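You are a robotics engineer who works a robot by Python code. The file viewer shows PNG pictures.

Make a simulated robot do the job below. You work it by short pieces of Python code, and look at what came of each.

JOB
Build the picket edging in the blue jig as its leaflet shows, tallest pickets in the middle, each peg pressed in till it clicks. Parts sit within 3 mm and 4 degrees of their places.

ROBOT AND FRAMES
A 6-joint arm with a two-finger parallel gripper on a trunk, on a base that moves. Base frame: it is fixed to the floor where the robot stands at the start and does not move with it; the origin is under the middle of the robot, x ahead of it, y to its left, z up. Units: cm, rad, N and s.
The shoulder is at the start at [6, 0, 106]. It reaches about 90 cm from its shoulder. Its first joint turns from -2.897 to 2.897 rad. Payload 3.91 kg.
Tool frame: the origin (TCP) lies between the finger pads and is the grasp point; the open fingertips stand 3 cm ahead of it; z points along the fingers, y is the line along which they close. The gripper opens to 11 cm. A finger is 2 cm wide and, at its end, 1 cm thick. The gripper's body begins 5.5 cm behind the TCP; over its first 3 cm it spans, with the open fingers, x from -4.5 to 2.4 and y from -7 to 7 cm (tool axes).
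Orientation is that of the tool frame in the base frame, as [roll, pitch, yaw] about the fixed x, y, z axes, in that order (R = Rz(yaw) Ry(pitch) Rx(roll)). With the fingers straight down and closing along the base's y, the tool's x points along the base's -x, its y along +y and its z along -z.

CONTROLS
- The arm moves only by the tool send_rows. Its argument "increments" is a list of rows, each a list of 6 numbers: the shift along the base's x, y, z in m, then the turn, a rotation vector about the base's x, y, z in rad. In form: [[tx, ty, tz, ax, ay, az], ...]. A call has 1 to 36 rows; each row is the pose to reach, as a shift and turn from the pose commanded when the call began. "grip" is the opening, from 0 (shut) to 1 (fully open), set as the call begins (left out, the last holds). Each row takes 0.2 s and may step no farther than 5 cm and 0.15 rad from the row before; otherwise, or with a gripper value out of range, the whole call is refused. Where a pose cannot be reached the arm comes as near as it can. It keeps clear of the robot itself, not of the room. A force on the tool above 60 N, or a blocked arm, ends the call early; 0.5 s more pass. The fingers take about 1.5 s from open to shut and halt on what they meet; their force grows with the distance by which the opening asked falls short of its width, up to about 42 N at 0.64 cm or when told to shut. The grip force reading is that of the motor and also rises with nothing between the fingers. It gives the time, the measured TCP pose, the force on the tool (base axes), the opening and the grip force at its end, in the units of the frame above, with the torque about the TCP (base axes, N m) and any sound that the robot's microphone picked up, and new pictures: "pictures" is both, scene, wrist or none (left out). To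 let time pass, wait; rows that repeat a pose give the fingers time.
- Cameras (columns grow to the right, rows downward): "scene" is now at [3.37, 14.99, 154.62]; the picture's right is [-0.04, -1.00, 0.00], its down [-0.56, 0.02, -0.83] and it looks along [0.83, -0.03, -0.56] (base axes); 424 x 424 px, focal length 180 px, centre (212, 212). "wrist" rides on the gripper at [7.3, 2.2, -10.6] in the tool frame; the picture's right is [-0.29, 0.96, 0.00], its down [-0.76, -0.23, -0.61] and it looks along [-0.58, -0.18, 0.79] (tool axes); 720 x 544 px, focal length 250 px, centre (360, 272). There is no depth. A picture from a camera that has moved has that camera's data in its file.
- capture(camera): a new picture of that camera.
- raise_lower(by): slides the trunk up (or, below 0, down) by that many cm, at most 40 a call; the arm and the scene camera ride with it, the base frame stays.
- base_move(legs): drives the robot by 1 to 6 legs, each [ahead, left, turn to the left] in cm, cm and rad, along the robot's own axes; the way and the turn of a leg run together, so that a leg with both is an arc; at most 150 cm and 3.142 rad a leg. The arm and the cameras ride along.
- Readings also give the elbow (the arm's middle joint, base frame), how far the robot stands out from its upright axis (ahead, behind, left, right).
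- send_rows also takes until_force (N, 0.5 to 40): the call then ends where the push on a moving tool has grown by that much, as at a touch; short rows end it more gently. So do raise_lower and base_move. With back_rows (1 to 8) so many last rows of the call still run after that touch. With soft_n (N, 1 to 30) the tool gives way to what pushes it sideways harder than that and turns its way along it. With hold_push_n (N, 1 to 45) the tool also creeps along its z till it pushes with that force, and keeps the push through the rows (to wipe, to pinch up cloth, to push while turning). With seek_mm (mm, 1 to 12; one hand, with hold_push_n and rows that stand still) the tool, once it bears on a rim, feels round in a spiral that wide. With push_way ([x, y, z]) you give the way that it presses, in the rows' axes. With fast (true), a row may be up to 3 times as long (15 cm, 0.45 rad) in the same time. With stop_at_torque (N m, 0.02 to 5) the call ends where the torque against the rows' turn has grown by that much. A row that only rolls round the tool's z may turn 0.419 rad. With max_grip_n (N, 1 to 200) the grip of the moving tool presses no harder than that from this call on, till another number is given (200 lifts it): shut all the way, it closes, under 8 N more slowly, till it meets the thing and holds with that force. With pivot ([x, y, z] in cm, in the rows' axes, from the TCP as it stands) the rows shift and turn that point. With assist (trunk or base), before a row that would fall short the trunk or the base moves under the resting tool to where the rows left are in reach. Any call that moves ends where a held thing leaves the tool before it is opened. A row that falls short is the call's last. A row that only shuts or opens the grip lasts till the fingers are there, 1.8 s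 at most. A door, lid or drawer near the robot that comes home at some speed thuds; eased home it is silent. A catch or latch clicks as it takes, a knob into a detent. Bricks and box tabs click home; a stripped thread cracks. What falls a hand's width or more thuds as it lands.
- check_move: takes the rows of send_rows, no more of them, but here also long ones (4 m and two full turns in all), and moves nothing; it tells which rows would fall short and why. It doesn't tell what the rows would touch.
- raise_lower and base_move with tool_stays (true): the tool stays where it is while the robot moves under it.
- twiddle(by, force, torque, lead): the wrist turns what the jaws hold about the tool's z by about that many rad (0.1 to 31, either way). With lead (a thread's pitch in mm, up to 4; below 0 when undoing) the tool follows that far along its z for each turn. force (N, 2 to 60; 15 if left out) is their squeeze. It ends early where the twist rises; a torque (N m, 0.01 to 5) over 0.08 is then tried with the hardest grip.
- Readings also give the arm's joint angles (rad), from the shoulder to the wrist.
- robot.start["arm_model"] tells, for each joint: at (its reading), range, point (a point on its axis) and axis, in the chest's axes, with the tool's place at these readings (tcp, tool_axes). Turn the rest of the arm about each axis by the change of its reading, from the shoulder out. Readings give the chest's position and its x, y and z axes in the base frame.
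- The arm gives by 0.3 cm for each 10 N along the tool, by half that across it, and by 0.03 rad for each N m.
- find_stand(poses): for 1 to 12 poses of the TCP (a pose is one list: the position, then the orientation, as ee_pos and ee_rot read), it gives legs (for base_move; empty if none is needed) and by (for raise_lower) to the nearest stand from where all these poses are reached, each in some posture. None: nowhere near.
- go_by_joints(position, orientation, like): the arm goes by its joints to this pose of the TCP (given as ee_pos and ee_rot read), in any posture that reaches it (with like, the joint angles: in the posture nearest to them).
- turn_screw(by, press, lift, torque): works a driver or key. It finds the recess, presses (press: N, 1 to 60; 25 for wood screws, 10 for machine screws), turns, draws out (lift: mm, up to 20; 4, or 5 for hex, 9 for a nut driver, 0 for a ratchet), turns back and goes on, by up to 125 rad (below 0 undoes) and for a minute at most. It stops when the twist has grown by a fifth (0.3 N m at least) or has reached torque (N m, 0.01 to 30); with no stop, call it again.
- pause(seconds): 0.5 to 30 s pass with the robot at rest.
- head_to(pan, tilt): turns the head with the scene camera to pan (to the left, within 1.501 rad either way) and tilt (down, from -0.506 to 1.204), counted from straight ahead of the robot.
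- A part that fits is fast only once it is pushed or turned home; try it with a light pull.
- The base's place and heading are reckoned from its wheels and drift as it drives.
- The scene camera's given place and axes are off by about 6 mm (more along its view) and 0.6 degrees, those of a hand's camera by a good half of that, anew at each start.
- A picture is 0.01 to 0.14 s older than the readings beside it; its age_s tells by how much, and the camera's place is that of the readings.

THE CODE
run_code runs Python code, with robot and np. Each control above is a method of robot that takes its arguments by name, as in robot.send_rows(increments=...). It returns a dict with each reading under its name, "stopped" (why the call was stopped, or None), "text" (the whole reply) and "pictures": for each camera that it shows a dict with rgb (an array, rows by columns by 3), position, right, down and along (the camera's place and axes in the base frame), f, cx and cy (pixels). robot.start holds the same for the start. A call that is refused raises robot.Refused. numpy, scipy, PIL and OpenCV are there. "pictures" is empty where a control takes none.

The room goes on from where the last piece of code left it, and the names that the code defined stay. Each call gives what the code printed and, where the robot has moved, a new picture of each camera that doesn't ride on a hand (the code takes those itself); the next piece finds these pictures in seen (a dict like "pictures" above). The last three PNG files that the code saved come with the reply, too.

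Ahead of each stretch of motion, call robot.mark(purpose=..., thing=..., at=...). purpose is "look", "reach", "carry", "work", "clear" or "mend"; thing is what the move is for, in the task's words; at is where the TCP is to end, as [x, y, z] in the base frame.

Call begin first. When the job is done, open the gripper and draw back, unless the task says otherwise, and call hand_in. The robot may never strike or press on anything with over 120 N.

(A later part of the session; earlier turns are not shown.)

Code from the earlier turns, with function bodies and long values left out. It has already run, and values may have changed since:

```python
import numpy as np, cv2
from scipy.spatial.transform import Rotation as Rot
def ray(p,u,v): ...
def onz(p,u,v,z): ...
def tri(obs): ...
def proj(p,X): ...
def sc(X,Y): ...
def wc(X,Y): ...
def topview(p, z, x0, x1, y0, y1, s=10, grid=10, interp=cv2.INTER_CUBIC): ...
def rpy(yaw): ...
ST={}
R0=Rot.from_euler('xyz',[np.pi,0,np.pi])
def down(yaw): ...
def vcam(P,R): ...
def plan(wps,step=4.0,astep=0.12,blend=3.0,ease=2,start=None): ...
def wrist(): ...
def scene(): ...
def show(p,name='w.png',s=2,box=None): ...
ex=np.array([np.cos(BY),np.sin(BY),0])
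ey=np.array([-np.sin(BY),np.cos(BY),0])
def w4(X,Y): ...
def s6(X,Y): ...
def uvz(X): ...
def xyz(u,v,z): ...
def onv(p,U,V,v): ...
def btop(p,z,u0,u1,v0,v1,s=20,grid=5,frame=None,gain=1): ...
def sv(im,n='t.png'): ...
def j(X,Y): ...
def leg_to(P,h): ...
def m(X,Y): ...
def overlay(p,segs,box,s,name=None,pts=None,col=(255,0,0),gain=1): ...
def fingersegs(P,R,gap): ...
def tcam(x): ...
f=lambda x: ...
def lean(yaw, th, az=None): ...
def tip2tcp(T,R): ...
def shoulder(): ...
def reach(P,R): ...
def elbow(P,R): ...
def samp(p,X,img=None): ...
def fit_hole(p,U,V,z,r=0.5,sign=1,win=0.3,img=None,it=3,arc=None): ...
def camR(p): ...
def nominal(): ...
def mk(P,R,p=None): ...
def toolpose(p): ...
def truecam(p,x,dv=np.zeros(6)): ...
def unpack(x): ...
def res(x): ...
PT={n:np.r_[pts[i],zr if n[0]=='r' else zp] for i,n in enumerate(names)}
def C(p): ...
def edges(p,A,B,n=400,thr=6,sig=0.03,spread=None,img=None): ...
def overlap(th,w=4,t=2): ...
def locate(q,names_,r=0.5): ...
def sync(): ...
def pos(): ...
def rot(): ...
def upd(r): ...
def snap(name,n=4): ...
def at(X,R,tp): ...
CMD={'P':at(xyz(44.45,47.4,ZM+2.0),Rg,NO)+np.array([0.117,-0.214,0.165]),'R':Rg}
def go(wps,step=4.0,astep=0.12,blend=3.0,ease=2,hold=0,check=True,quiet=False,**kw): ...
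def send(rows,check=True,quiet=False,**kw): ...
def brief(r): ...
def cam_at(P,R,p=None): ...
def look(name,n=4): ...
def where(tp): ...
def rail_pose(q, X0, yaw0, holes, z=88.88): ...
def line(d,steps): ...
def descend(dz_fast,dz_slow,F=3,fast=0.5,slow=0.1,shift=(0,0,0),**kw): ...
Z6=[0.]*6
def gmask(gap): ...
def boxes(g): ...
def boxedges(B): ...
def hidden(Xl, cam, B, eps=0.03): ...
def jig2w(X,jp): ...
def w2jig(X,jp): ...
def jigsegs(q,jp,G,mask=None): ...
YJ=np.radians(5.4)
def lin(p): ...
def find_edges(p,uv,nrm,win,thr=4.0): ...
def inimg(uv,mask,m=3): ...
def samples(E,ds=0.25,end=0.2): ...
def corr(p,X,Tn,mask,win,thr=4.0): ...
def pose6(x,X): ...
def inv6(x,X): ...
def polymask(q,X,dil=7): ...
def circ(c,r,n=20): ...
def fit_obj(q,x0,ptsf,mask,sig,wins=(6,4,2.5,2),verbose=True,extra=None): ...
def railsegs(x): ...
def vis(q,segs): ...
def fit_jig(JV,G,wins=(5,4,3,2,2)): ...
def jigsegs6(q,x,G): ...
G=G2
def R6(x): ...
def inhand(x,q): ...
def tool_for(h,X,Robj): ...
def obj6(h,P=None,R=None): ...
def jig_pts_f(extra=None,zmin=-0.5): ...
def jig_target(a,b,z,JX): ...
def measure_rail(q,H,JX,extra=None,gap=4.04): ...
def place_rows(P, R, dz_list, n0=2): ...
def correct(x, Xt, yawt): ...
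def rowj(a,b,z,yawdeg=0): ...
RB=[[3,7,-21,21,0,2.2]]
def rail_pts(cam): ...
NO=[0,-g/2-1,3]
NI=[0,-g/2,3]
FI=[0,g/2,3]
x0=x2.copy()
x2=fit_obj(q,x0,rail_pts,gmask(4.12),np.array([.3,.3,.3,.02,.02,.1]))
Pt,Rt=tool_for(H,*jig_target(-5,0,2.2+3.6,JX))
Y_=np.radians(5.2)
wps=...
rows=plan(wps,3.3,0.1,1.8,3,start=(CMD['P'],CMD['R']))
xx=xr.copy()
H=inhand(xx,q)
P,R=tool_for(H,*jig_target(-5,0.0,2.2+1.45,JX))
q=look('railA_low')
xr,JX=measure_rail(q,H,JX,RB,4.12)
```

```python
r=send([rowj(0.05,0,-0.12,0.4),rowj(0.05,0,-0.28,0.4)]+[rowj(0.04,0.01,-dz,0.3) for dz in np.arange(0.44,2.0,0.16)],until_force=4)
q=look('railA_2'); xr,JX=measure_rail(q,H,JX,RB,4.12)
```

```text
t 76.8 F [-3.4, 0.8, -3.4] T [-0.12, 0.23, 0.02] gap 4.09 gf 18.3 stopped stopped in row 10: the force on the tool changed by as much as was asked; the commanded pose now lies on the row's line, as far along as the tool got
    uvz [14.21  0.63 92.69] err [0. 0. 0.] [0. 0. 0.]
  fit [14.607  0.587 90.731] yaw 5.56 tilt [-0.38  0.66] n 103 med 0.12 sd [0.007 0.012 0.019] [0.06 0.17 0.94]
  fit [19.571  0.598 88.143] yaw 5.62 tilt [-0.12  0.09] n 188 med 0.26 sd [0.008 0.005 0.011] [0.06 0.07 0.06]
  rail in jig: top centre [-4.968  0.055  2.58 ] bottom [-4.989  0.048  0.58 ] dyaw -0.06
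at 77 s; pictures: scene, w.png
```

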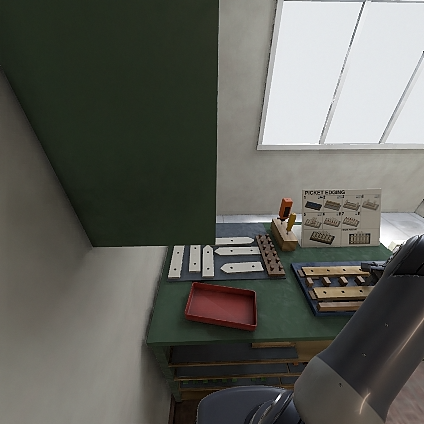

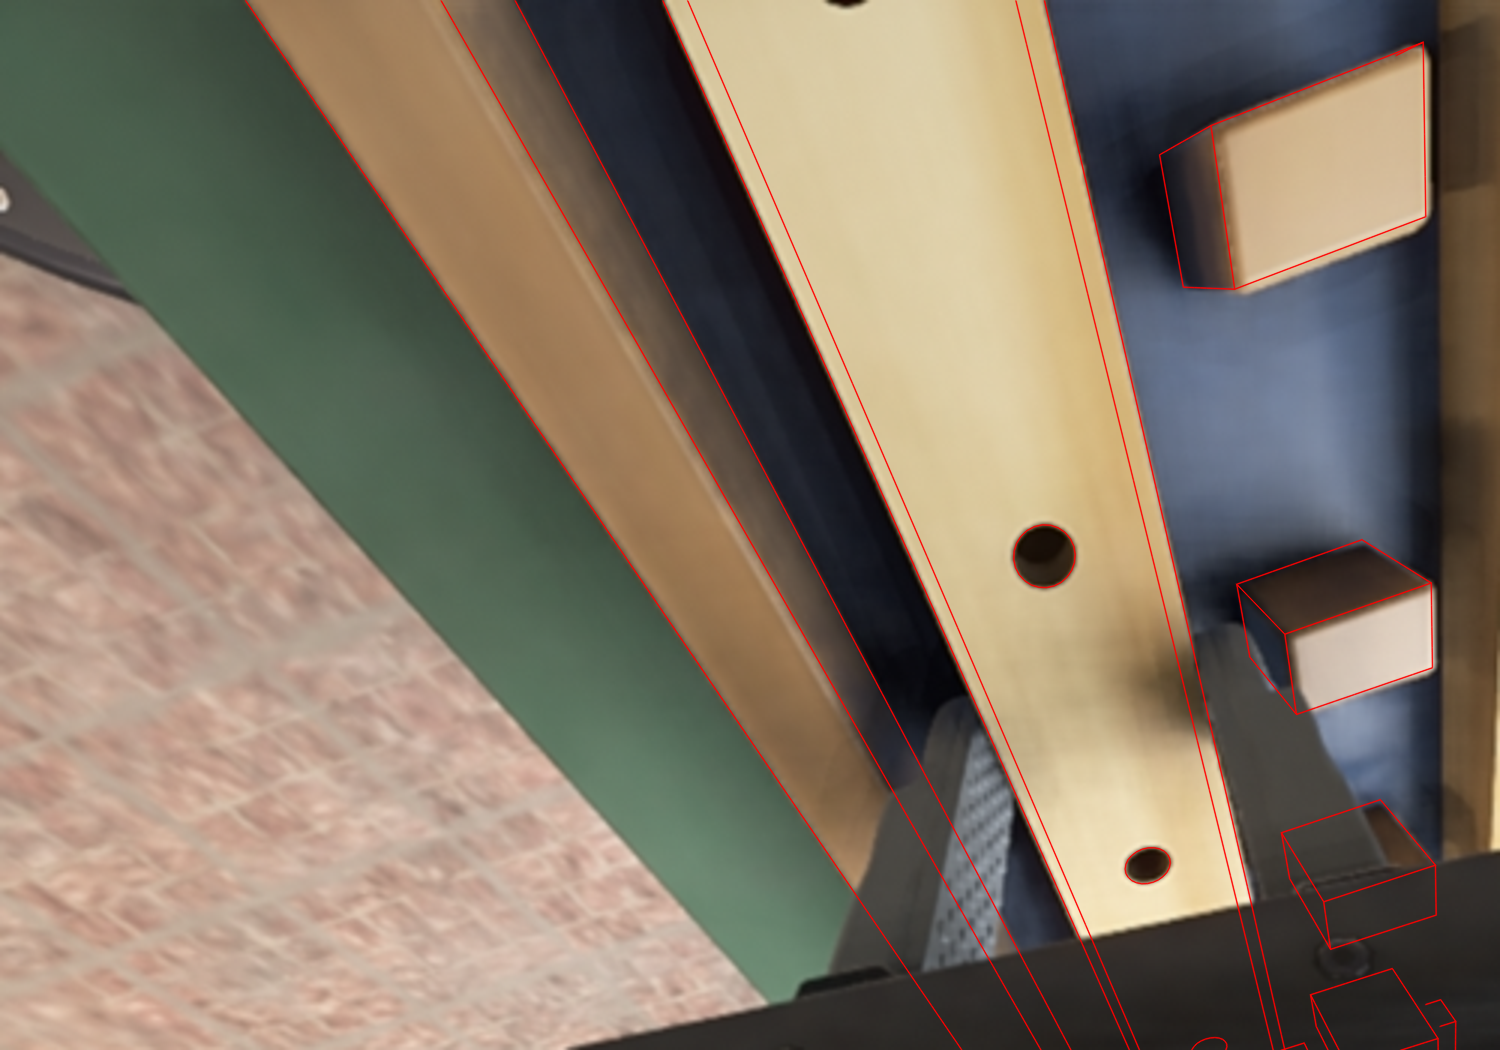

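```python
rows=[rowj(-0.04,0.0,0),rowj(-0.07,0.0,0),rowj(-0.07,0.0,0),rowj(-0.06,0.0,0),rowj(-0.06,0.0,0)]
r=send(rows,hold_push_n=4,push_way=[0,0,-1])
q=look('railA_3'); xr,JX=measure_rail(q,H,JX,RB,4.12)
```

```text
t 78.0 F [-2.5, 1.3, 3.3] T [0.05, 0.15, -0.04] gap 4.1 gf 20.8 stopped None
    uvz [14.17  0.59 92.38] err [0. 0. 0.] [0. 0. 0.]
  fit [14.571  0.548 90.424] yaw 5.45 tilt [0.29 0.43] n 103 med 0.11 sd [0.007 0.012 0.02 ] [0.05 0.18 0.94]
  fit [19.575  0.525 88.134] yaw 5.49 tilt [-0.14  0.35] n 197 med 0.36 sd [0.008 0.007 0.01 ] [0.06 0.07 0.06]
  rail in jig: top centre [-5.018  0.078  2.259] bottom [-5.02   0.094  0.26 ] dyaw -0.04
at 78 s; pictures: scene, w.png
```

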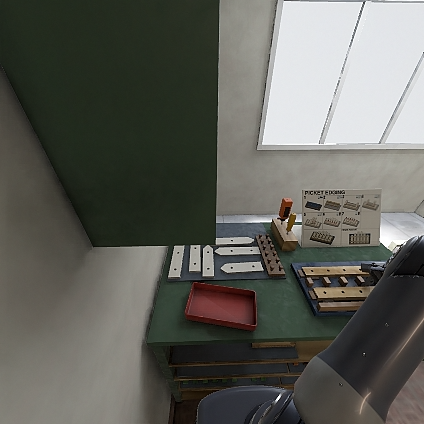

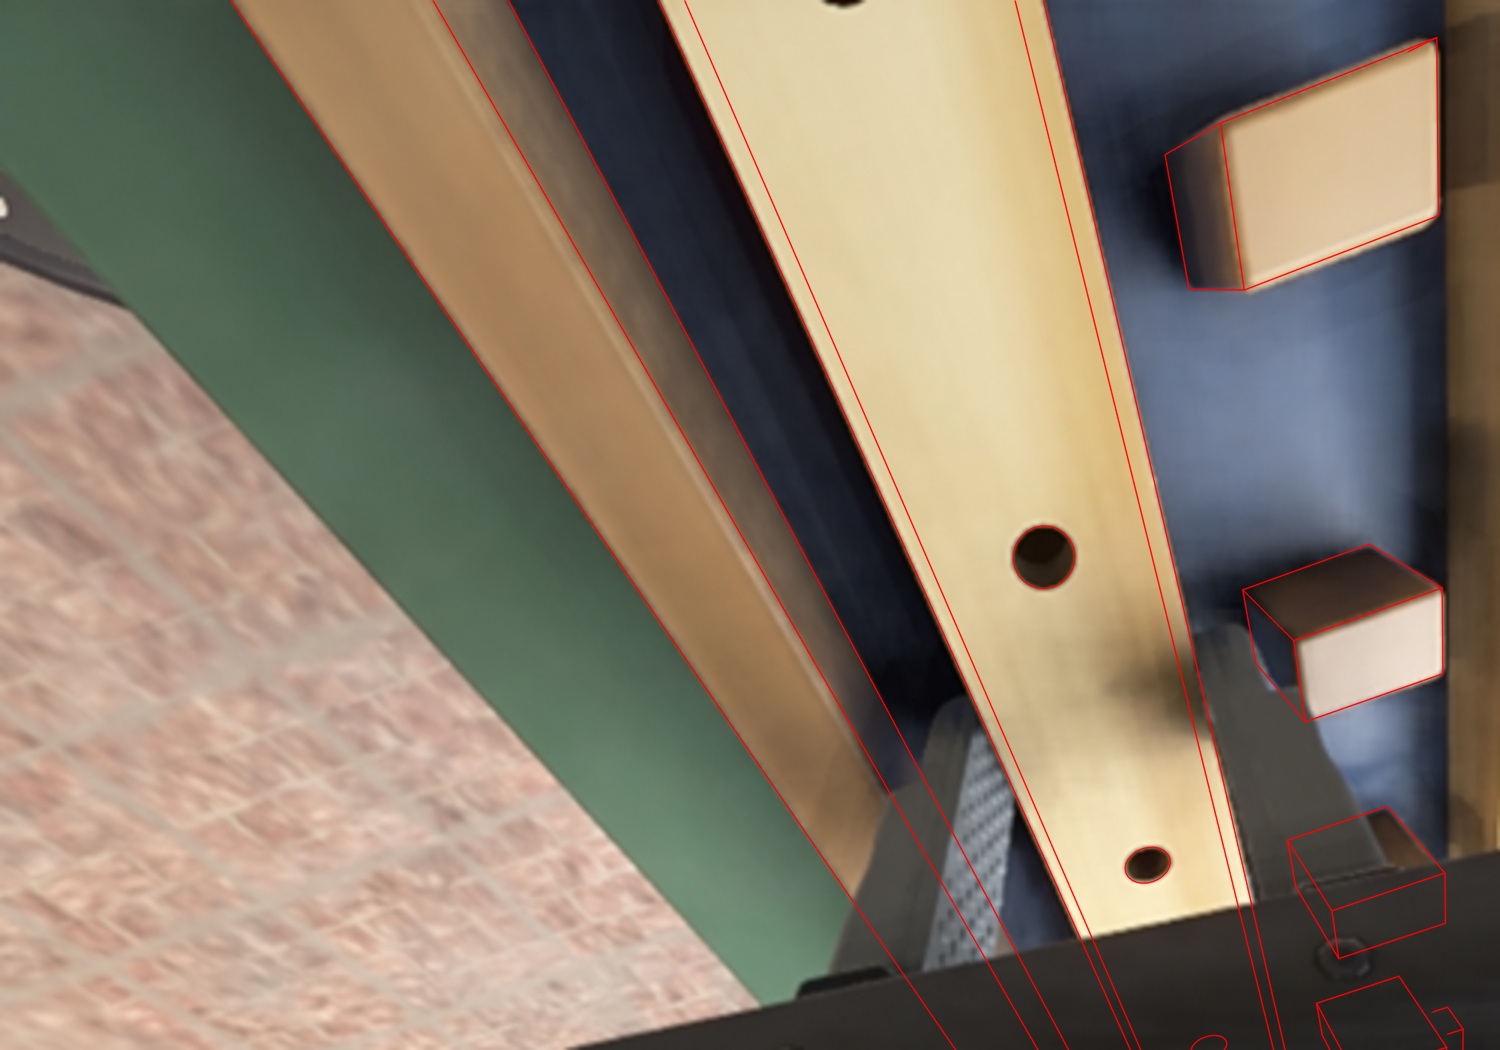

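```python
robot.mark(purpose='clear',thing='rail',at=list(CMD['P']+[0,0,6]))
r=send([Z6],grip=0.405)
Pn=xyz(19,12,102)
r=go([(CMD['P']+[0,0,4.0],None),(Pn,down(YJ-0.7))],step=3.0,blend=1.5,ease=1)
robot.mark(purpose='reach',thing='short picket',at=list(Pn))
r=upd(robot.base_move(legs=[[-0.1,-13.8,0.0]],tool_stays=True)); brief(r); CMD['P'],CMD['R']=pos(),rot()
print(ST['robot x, y, heading'],uvz(shoulder()))
q=look('jig_rails'); show(q,'w.png',2.2,(0,0,720,400))
```

```text
t 79.5 F [-0.3, 0.3, -0.2] T [-0.01, 0.01, 0.01] gap 4.47 gf 0.1 stopped None
    mean force: [-0.72, 0.48, -0.28]
    uvz [14.2   0.56 92.35] err [ 0.03 -0.03 -0.03] [ 0.0005  0.0038 -0.0009]
t 81.9 F [0.1, 0.3, 0.4] T [0.01, 0.0, 0.0] gap 4.47 gf 0.1 stopped None
    uvz [ 19.2   12.1  101.96] err [ 0.19  0.12 -0.04] [ 0.0041  0.0006 -0.0012]
t 85.2 F [-0.2, -0.4, -0.9] T [0.02, -0.02, 0.03] gap 4.47 gf 0.1 stopped None
[18.32, 21.61, 0.1] [-21.95261172  34.07953841 106.006412  ]
at 85 s; pictures: scene, w.png
```

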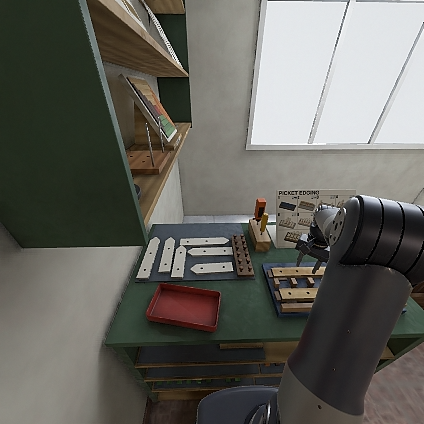

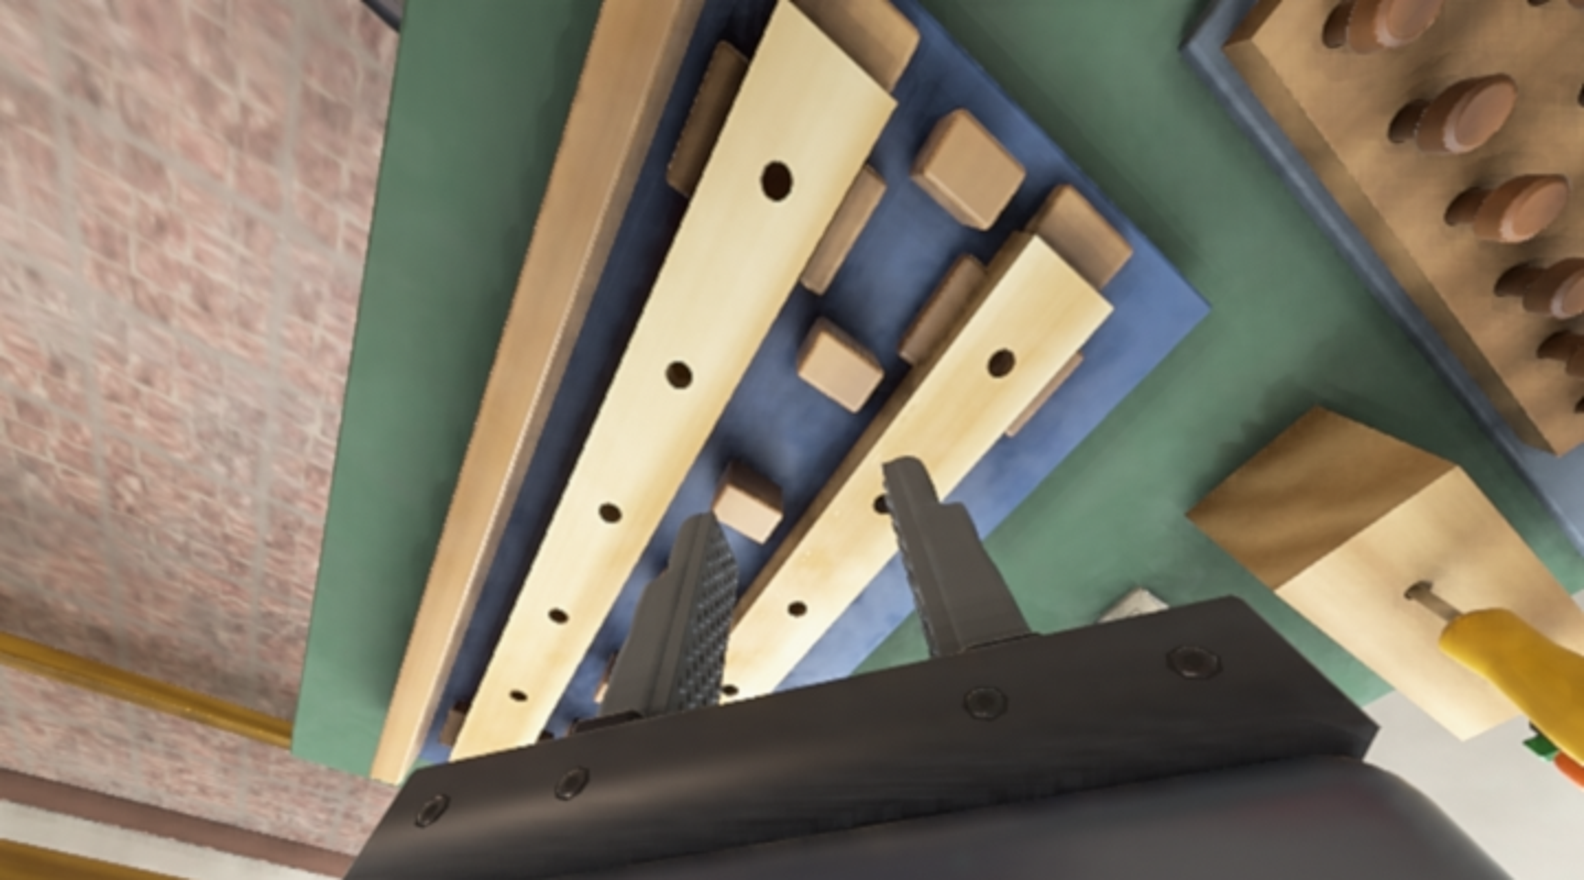

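```python
RAB=[[3,7,-21,21,0,2.25],[-7,-3,-21,21,0,2.25]]
mk_=gmask(4.47)
JX=fit_obj(q,np.r_[xyz(19.6,0.5,88.2),np.radians(5.45),0,0],jig_pts_f(RAB),mk_,np.array([.5,.5,.2,.01,.003,.003]),wins=(8,6,4,2.5,2))
def railtop_pts(cam):
    X,Tn,k=rail_pts(cam); m_=X[:,2]>-0.01; return X[m_],Tn[m_],k[m_]
for a in(-5,5):
    x=JX.copy(); x[:3]=pose6(JX,np.array([a,0,2.25])); x=fit_obj(q,x,railtop_pts,mk_,np.array([.3,.3,.2,.01,.001,.001]),wins=(4,3,2))
    print(a,inv6(JX,x[:3]).round(3),np.degrees(x[3]-JX[3]).round(2),[inv6(JX,pose6(x,np.array([0,b,0.]))).round(2).tolist() for b in(17.5,0)])
overlay(q,jigsegs6(q,JX,G),(150,0,650,360),3,'w.png');
show(q,'a.png',10,(600,0,720,130))
```

```text
fit [19.742  0.541 88.166] yaw 5.7 tilt [0.01 0.2 ] n 605 med 0.21 sd [0.005 0.005 0.018] [0.02 0.06 0.08]
  fit [14.724  0.501 90.376] yaw 5.59 tilt [0.04 0.2 ] n 329 med 0.27 sd [0.006 0.006 0.019] [0.02 0.05 0.06]
-5 [-5.026  0.039  2.192] -0.11 [[-4.99, 17.54, 2.2], [-5.03, 0.04, 2.19]]
  fit [24.659  0.603 90.444] yaw 5.66 tilt [0.02 0.18] n 190 med 0.18 sd [0.022 0.009 0.042] [0.06 0.06 0.06]
5 [ 4.909 -0.014  2.294] -0.03 [[4.92, 17.49, 2.3], [4.91, -0.01, 2.29]]
at 85 s; pictures: w.png, a.png
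```

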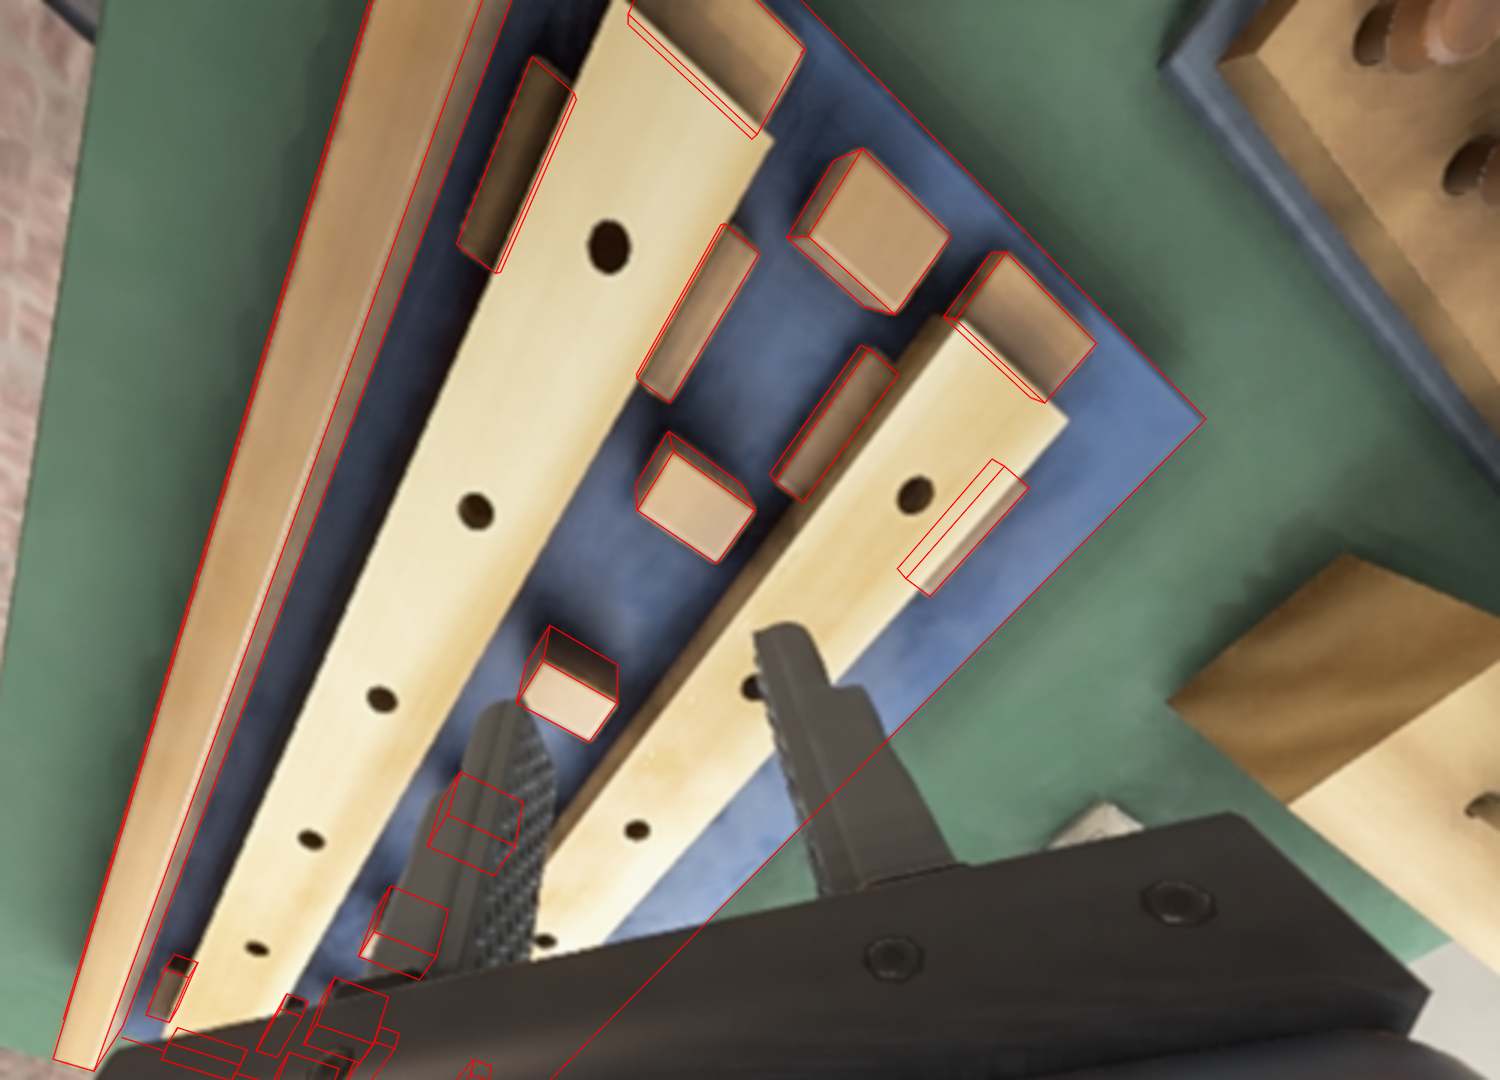

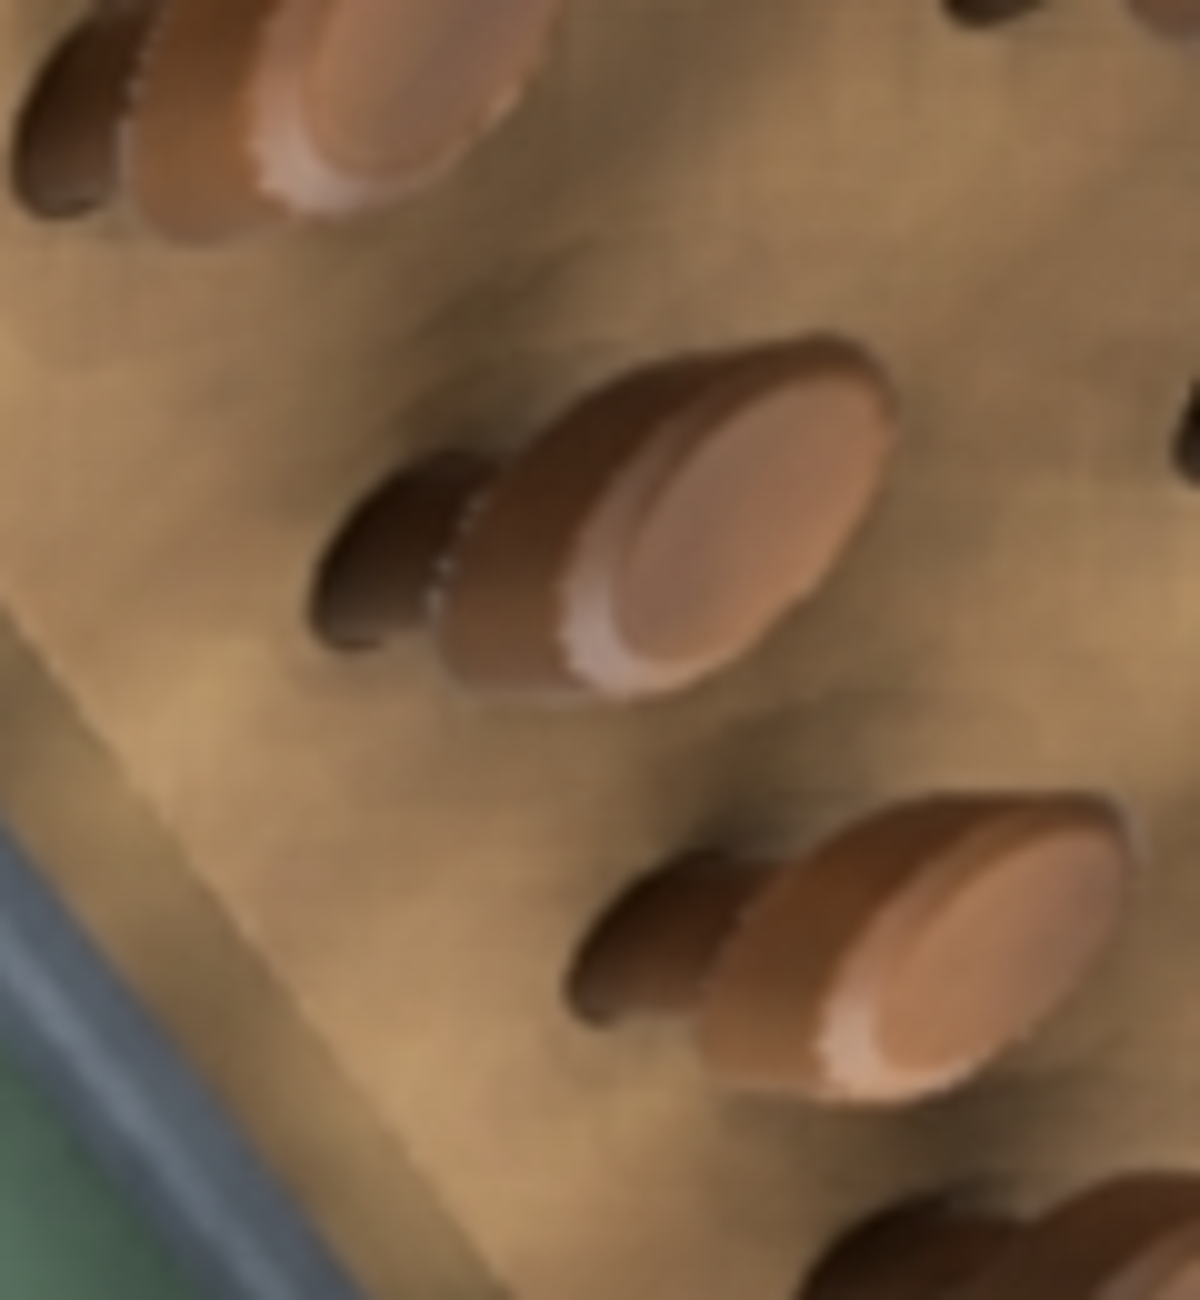

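```python
def shelf_clear(P,R):
    w=np.array(P)-20.5*R.apply([0,0,1]); e=elbow(P,R); s=shoulder(); out=[]
    for A,B,r0,r1 in [(s,e,7,7.5),(e,w,7.5,6)]:
        t=np.linspace(0,1,15); X=uvz(A+(B-A)*t[:,None]); d=np.linalg.norm(np.clip(np.array([0.5,60.3,129])-X,0,None),axis=1)-(r0+(r1-r0)*t); out.append(d.min())
    return min(out)
def route(wps,step=4.0,astep=0.13,blend=2.5,ease=2,hold=0,dry=False,**kw):
    rows=plan(wps,step,astep,blend,ease,start=(CMD['P'],CMD['R'])); rows+=[rows[-1]]*hold
    ps=[(CMD['P']+np.array(r_[:3])*100,Rot.from_rotvec(r_[3:])*CMD['R']) for r_ in rows]
    cl=min(shelf_clear(*p_) for p_ in ps); mr=max(reach(*p_) for p_ in ps); print('  rows',len(rows),'shelf clearance',round(cl,1),'max reach',round(mr,1))
    assert cl>1.5
    if not dry: return send(rows,**kw)
def picket_poly(L): return np.array([[0,-2.5],[L-2.6,-2.5],[L,-0.3],[L,0.3],[L-2.6,2.5],[0,2.5]])
def picket_pts_f(L,holes=True):
    pl=picket_poly(L); X=[];Tn=[]
    for i in range(6):
        a,b=pl[i],pl[(i+1)%6]; l=np.linalg.norm(b-a)
        if l<1: continue
        t=np.linspace(0.2/l,1-0.2/l,int(l/0.2)); X.append(np.c_[a+(b-a)*t[:,None],0*t]); Tn.append(np.tile(np.r_[(b-a)/l,0],(len(t),1)))
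    if holes:
        for h in(4,14): a,b=circ([h,0,0],0.55,28); X.append(a);Tn.append(b)
    X=np.concatenate(X);Tn=np.concatenate(Tn)
    return lambda cam:(X,Tn,np.zeros(len(X)))
def picketsegs(x,L):
    pl=picket_poly(L); out=[]
    for i in range(6): a,b=pl[i],pl[(i+1)%6]; t=np.linspace(0,1,30); out.append(pose6(x,np.c_[a+(b-a)*t[:,None],0*t]))
    for h in(4,14): a,_=circ([h,0,0],0.55,24); out.append(pose6(x,np.r_[a,a[:1]]))
    return out
def from_holes(b,t):
    d=(t-b)/np.linalg.norm(t-b); return np.r_[b-4*d,np.arctan2(d[1],d[0]),0,0]
PK={'sB':(from_holes(PT['sB_b'],PT['sB_t']),19),'mB':(from_holes(PT['mB_b'],PT['mB_t']),22.5),'sA':(from_holes(PT['sA_b'],PT['sA_t']),19),
    'tB':(from_holes(PT['tB_t']-10*np.array([np.cos(0.088),np.sin(0.088),0]),PT['tB_t']),26),
    'mA':(from_holes(xyz(39.4,40.75,87.9),xyz(39.2,50.75,87.9)),22.5),'tA':(from_holes(xyz(46.2,59.8,87.9),xyz(46.55,49.8,87.9)),26)}
for n,(x,L) in PK.items(): print(n,uvz(x[:3]).round(2),np.degrees(x[3]).round(1))
x,L=PK['sB']; P=pose6(x,np.array([12,-0.15,3+2.0])); R=down(x[3])
robot.mark(purpose='reach',thing='short picket',at=list(P-[0,0,2.75]))
r=route([(xyz(28,38,100),down(x[3]-0.2)),(P+[0,0,2]-2*ey,R),(P,R)],grip=0.505)
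q=look('sB_pre'); show(q,'a.png',2.2,(0,0,720,400)); mk_=gmask(5.6)
for n in['sB','mB']:
    x=fit_obj(q,PK[n][0],picket_pts_f(PK[n][1]),mk_,np.array([.4,.4,.15,.02,.003,.003]),wins=(7,5,3,2)); PK[n]=(x,PK[n][1])
overlay(q,vis(q,picketsegs(*PK['sB'])+picketsegs(*PK['mB'])),(150,0,650,360),3,'w.png');
```

```text
sB [24.45 62.36 87.9 ] 5.5
mB [27.45 68.42 87.9 ] 7.1
sA [29.6  37.87 87.9 ] 98.0
tB [24.28 77.27 87.9 ] 5.0
mA [39.48 36.75 87.9 ] 95.9
tA [46.06 63.8  87.9 ] -83.2
  rows 16 shelf clearance 4.6 max reach 65.3
t 89.5 F [0.2, 0.2, -0.1] T [0.02, -0.01, -0.01] gap 5.57 gf 0.0 stopped None
    uvz [36.48 62.13 92.68] err [ 0.05 -0.23 -0.22] [ 0.0007 -0.0048  0.0001]
  fit [24.402 62.723 88.124] yaw 5.55 tilt [-0.05  0.23] n 210 med 0.11 sd [0.007 0.006 0.025] [0.04 0.16 0.1 ]
  fit [27.263 68.575 88.474] yaw 6.95 tilt [ 0.05 -0.02] n 134 med 0.08 sd [0.012 0.009 0.026] [0.08 0.17 0.16]
at 89 s; pictures: scene, a.png, w.png
```

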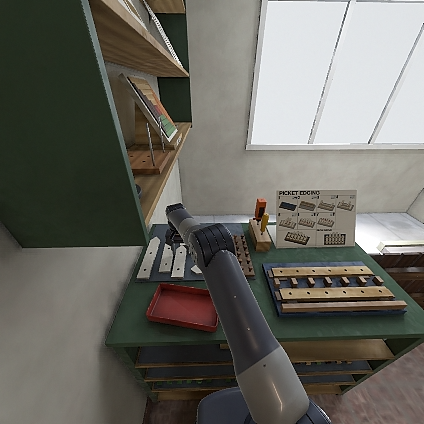

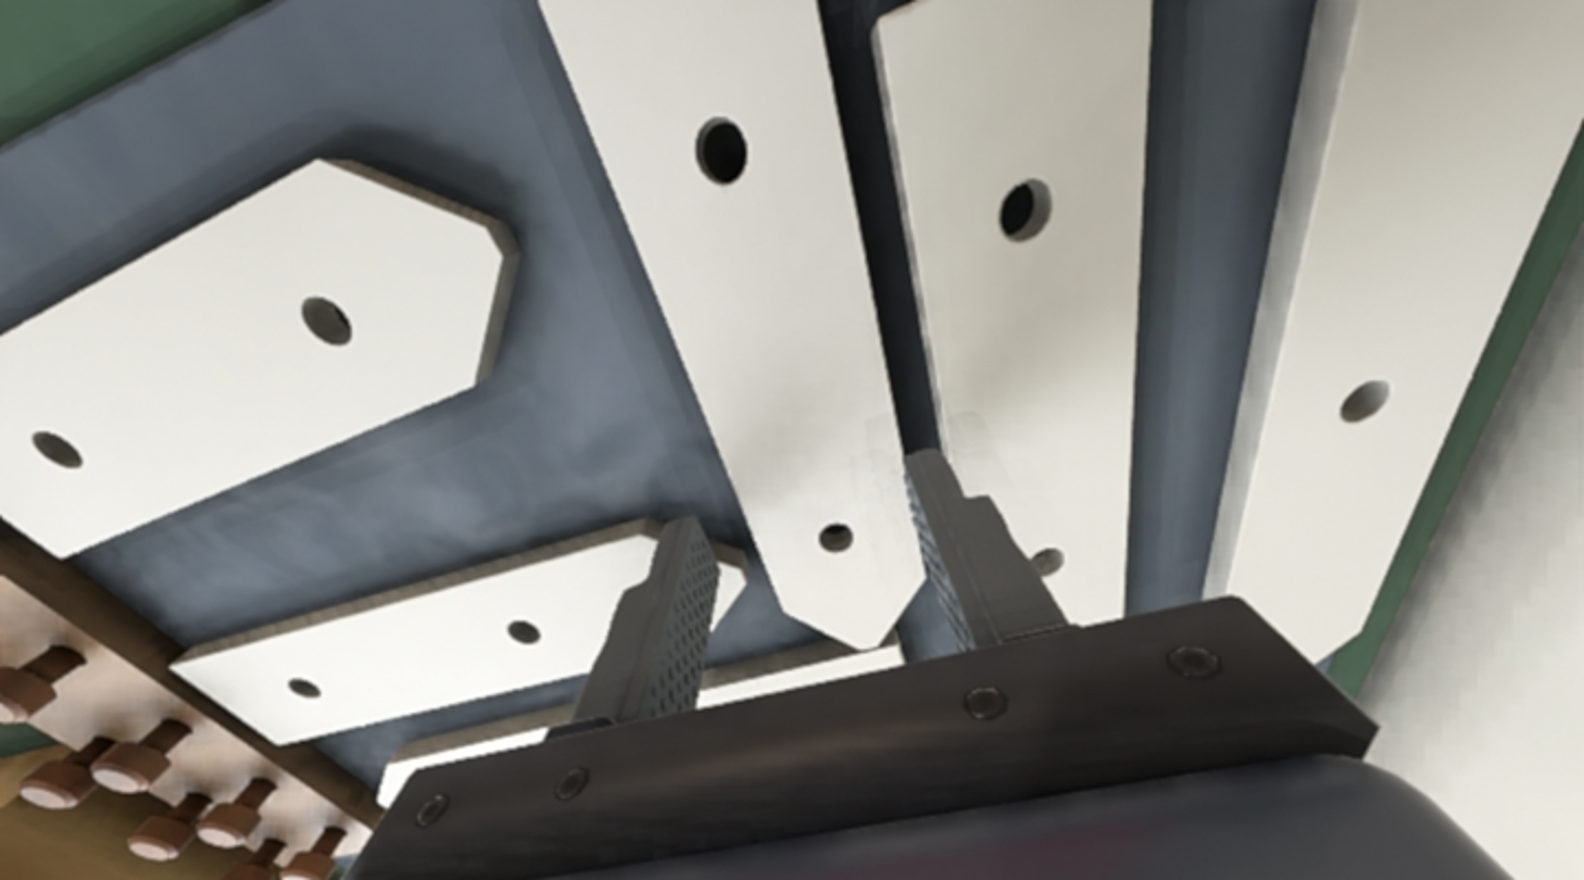

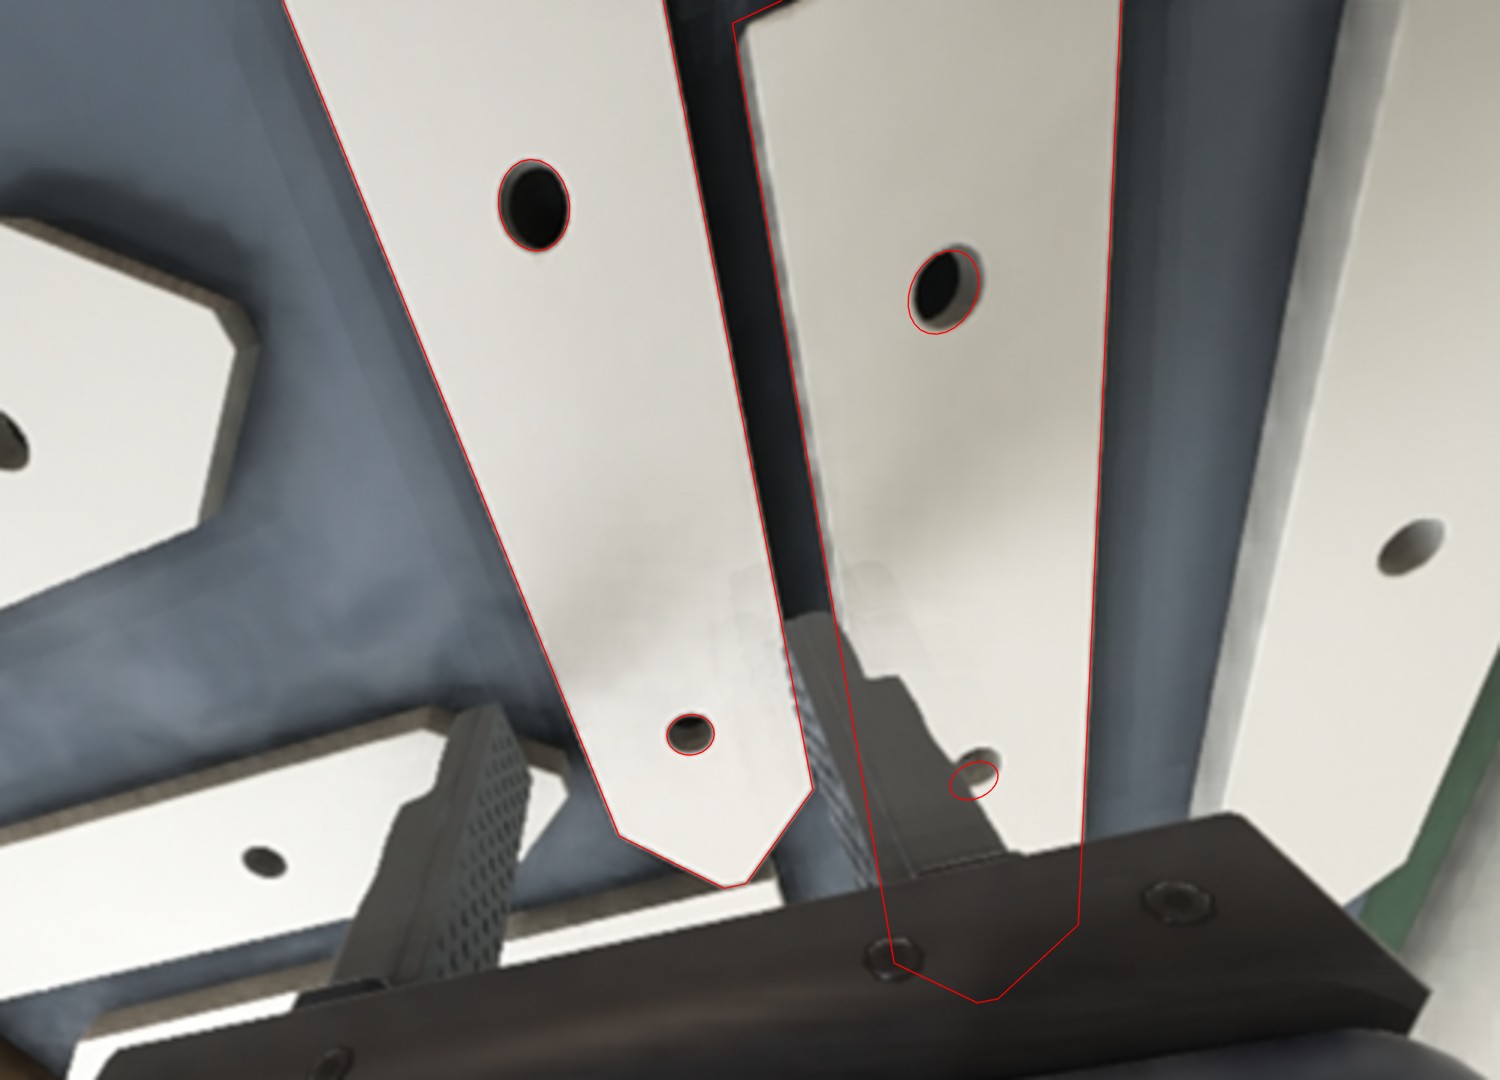

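```python
def picket_pts_f(L,holes=True):
    pl=picket_poly(L); S=[]
    for i in range(6):
        a,b=pl[i],pl[(i+1)%6]; l=np.linalg.norm(b-a)
        if l<1: continue
        t=np.linspace(0.2/l,1-0.2/l,int(l/0.2)); d=(b-a)/l
        S.append((np.c_[a+(b-a)*t[:,None],0*t],np.tile(np.r_[d,0],(len(t),1)),np.r_[d[1],-d[0],0]))
    def f(cam):
        X=[];Tn=[]
        for P_,T_,n in S:
            if (cam-P_[0])@n>0: X.append((P_-[0,0,1.2])[::2]);Tn.append(T_[::2])
            else: X.append(P_);Tn.append(T_)
        if holes:
            for h in(4,14): a,b=circ([h,0,0],0.55,40); X.append(a);Tn.append(b)
        X=np.concatenate(X); return X,np.concatenate(Tn),np.zeros(len(X))
    return f
zt=PK['sB'][0][2]
_,hb,_,_=fit_hole(q,150+948/3,285/3,zt,0.55); x0=PK['mB'][0].copy(); x0[2]=zt; x0[:2]=(hb-4*np.array([np.cos(x0[3]),np.sin(x0[3]),0]))[:2]
x=fit_obj(q,x0,picket_pts_f(22.5),mk_,np.array([.2,.2,.03,.02,.003,.003]),wins=(4,3,2)); PK['mB']=(x,22.5)
overlay(q,vis(q,picketsegs(*PK['sB'])+picketsegs(*PK['mB'])),(150,0,650,360),3,'w.png');
xs_=PK['sB'][0]
for a in[8,10,12,14]:
    print(a,inv6(xs_,pose6(x,np.array([a-3,-2.5,0.]))).round(2))
print('tcp in picket',inv6(xs_,CMD['P']).round(2),np.degrees(obj6((np.zeros(3),R0.inv()))[3]-xs_[3]))
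```

```text
fit [27.283 68.792 88.063] yaw 6.95 tilt [-0.04  0.11] n 135 med 0.17 sd [0.007 0.01  0.02 ] [0.09 0.16 0.16]
8 [ 8.02  3.65 -0.04]
10 [10.02  3.7  -0.03]
12 [12.02  3.75 -0.03]
14 [14.02  3.8  -0.02]
tcp in picket [12.02 -0.52  4.82] -0.040905728138978144
at 89 s; pictures: w.png
```

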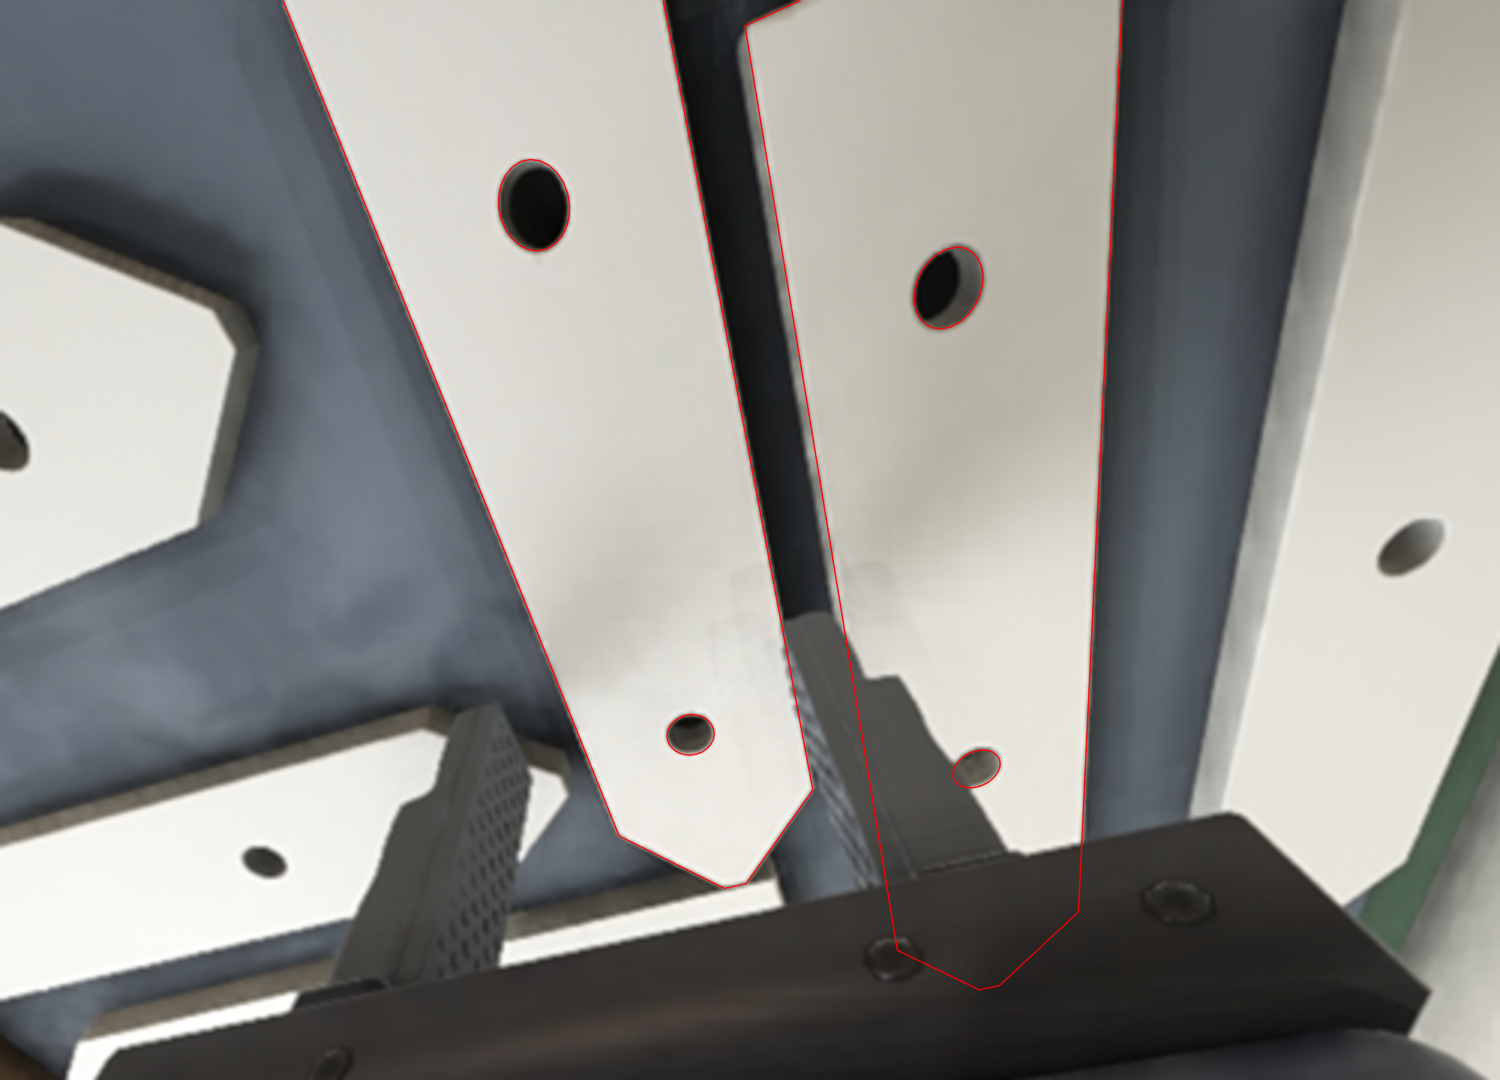

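```python
def tcp_to(x,loc): 
    cur=inv6(x,CMD['P']); return CMD['P']+Rot.from_euler('z',x[3]).apply(np.array(loc)-cur)
r=go([(tcp_to(xs_,[12,-0.17,3.55]),None)],step=0.6,ease=1)
q=look('sB_low'); xs_=fit_obj(q,xs_,picket_pts_f(19),mk_,np.array([.3,.3,.15,.02,.003,.003]),wins=(6,4,2)); print(inv6(xs_,CMD['P']).round(2))
show(q,'w.png',4,(250,100,550,330))
```

```text
t 90.7 F [-0.7, 0.0, 0.1] T [-0.03, -0.01, 0.0] gap 5.57 gf 0.2 stopped None
    uvz [36.41 62.6  91.55] err [-0.   -0.12 -0.08] [ 0.0001 -0.0035 -0.0003]
  fit [24.495 62.62  87.961] yaw 5.58 tilt [-0.07  0.33] n 246 med 0.14 sd [0.005 0.006 0.023] [0.04 0.16 0.1 ]
[11.91 -0.07  3.73]
at 91 s; pictures: scene, w.png
```

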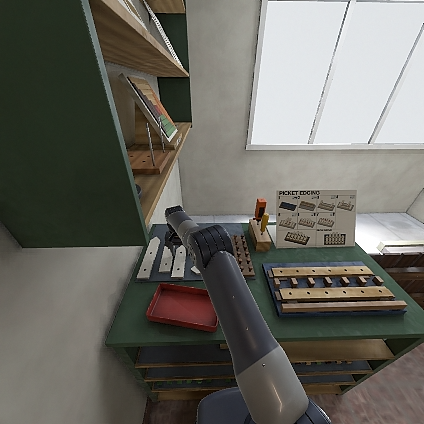

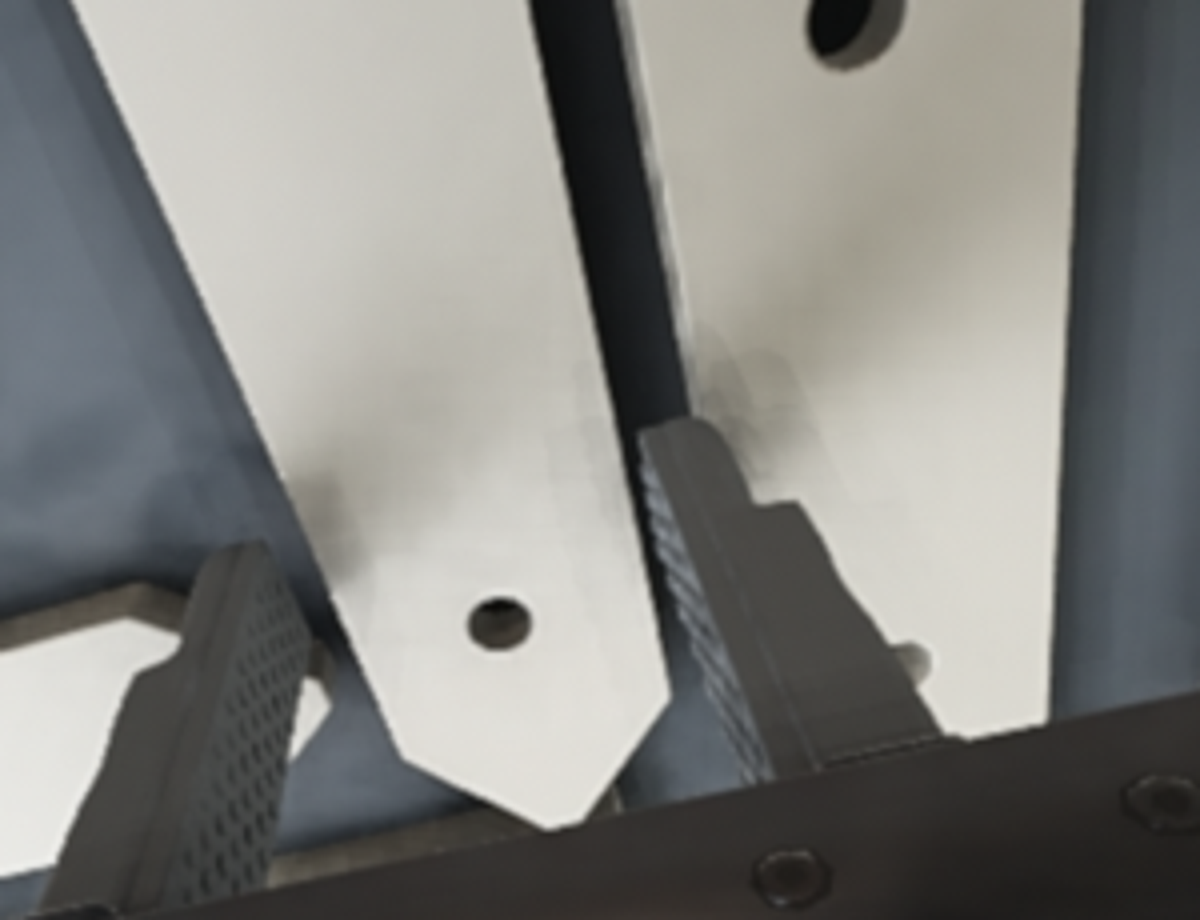

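```python
def down_rows(P,n,n0=2,R=None):
    d=np.array(P)-CMD['P']; rv=np.zeros(3) if R is None else (R*CMD['R'].inv()).as_rotvec()
    return [[float(v) for v in list(np.r_[d[:2]*min(1,(i+1)/n0),d[2]*(i+1)/n]/100)+list(rv*min(1,(i+1)/n0))] for i in range(n)]
r=send(down_rows(tcp_to(xs_,[12,-0.15,2.25]),6,1),until_force=5)
q=look('sB_in'); xs_=fit_obj(q,xs_,picket_pts_f(19),mk_,np.array([.3,.3,.15,.02,.003,.003]),wins=(6,4,2)); loc=inv6(xs_,CMD['P']); print(loc.round(2))
if loc[2]<2.5:
    r=send([Z6],grip=0.0,max_grip_n=35)
    q=look('sB_grip'); xs_=fit_obj(q,xs_,picket_pts_f(19),gmask(5),np.array([.3,.3,.15,.02,.01,.01]),wins=(6,4,2)); H=inhand(xs_,q); print(H[0])
show(q,'w.png',2.2,(0,0,720,400))
```

```text
t 92.4 F [-0.1, 0.5, -0.8] T [-0.03, -0.02, 0.01] gap 5.57 gf 0.1 stopped None
    uvz [36.64 62.33 90.09] err [ 0.15 -0.29 -0.05] [-0.0009 -0.005   0.0009]
  fit [24.351 62.729 87.897] yaw 5.54 tilt [-0.02  0.35] n 196 med 0.13 sd [0.005 0.006 0.021] [0.04 0.16 0.11]
[12.15 -0.25  2.32]
t 93.1 F [0.7, 0.4, 1.3] T [0.03, -0.02, 0.01] gap 4.9 gf 32.9 stopped None
    mean force: [0.29, 0.04, 0.31]
    uvz [36.63 62.33 90.1 ] err [ 0.14 -0.3  -0.04] [-0.0025 -0.0043  0.0006]
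  fit [24.341 62.676 87.895] yaw 4.53 tilt [0.4  0.44] n 183 med 0.13 sd [0.005 0.007 0.029] [0.05 0.36 0.15]
[12.17435187  0.1899875   2.24698776]
at 93 s; pictures: scene, w.png
```

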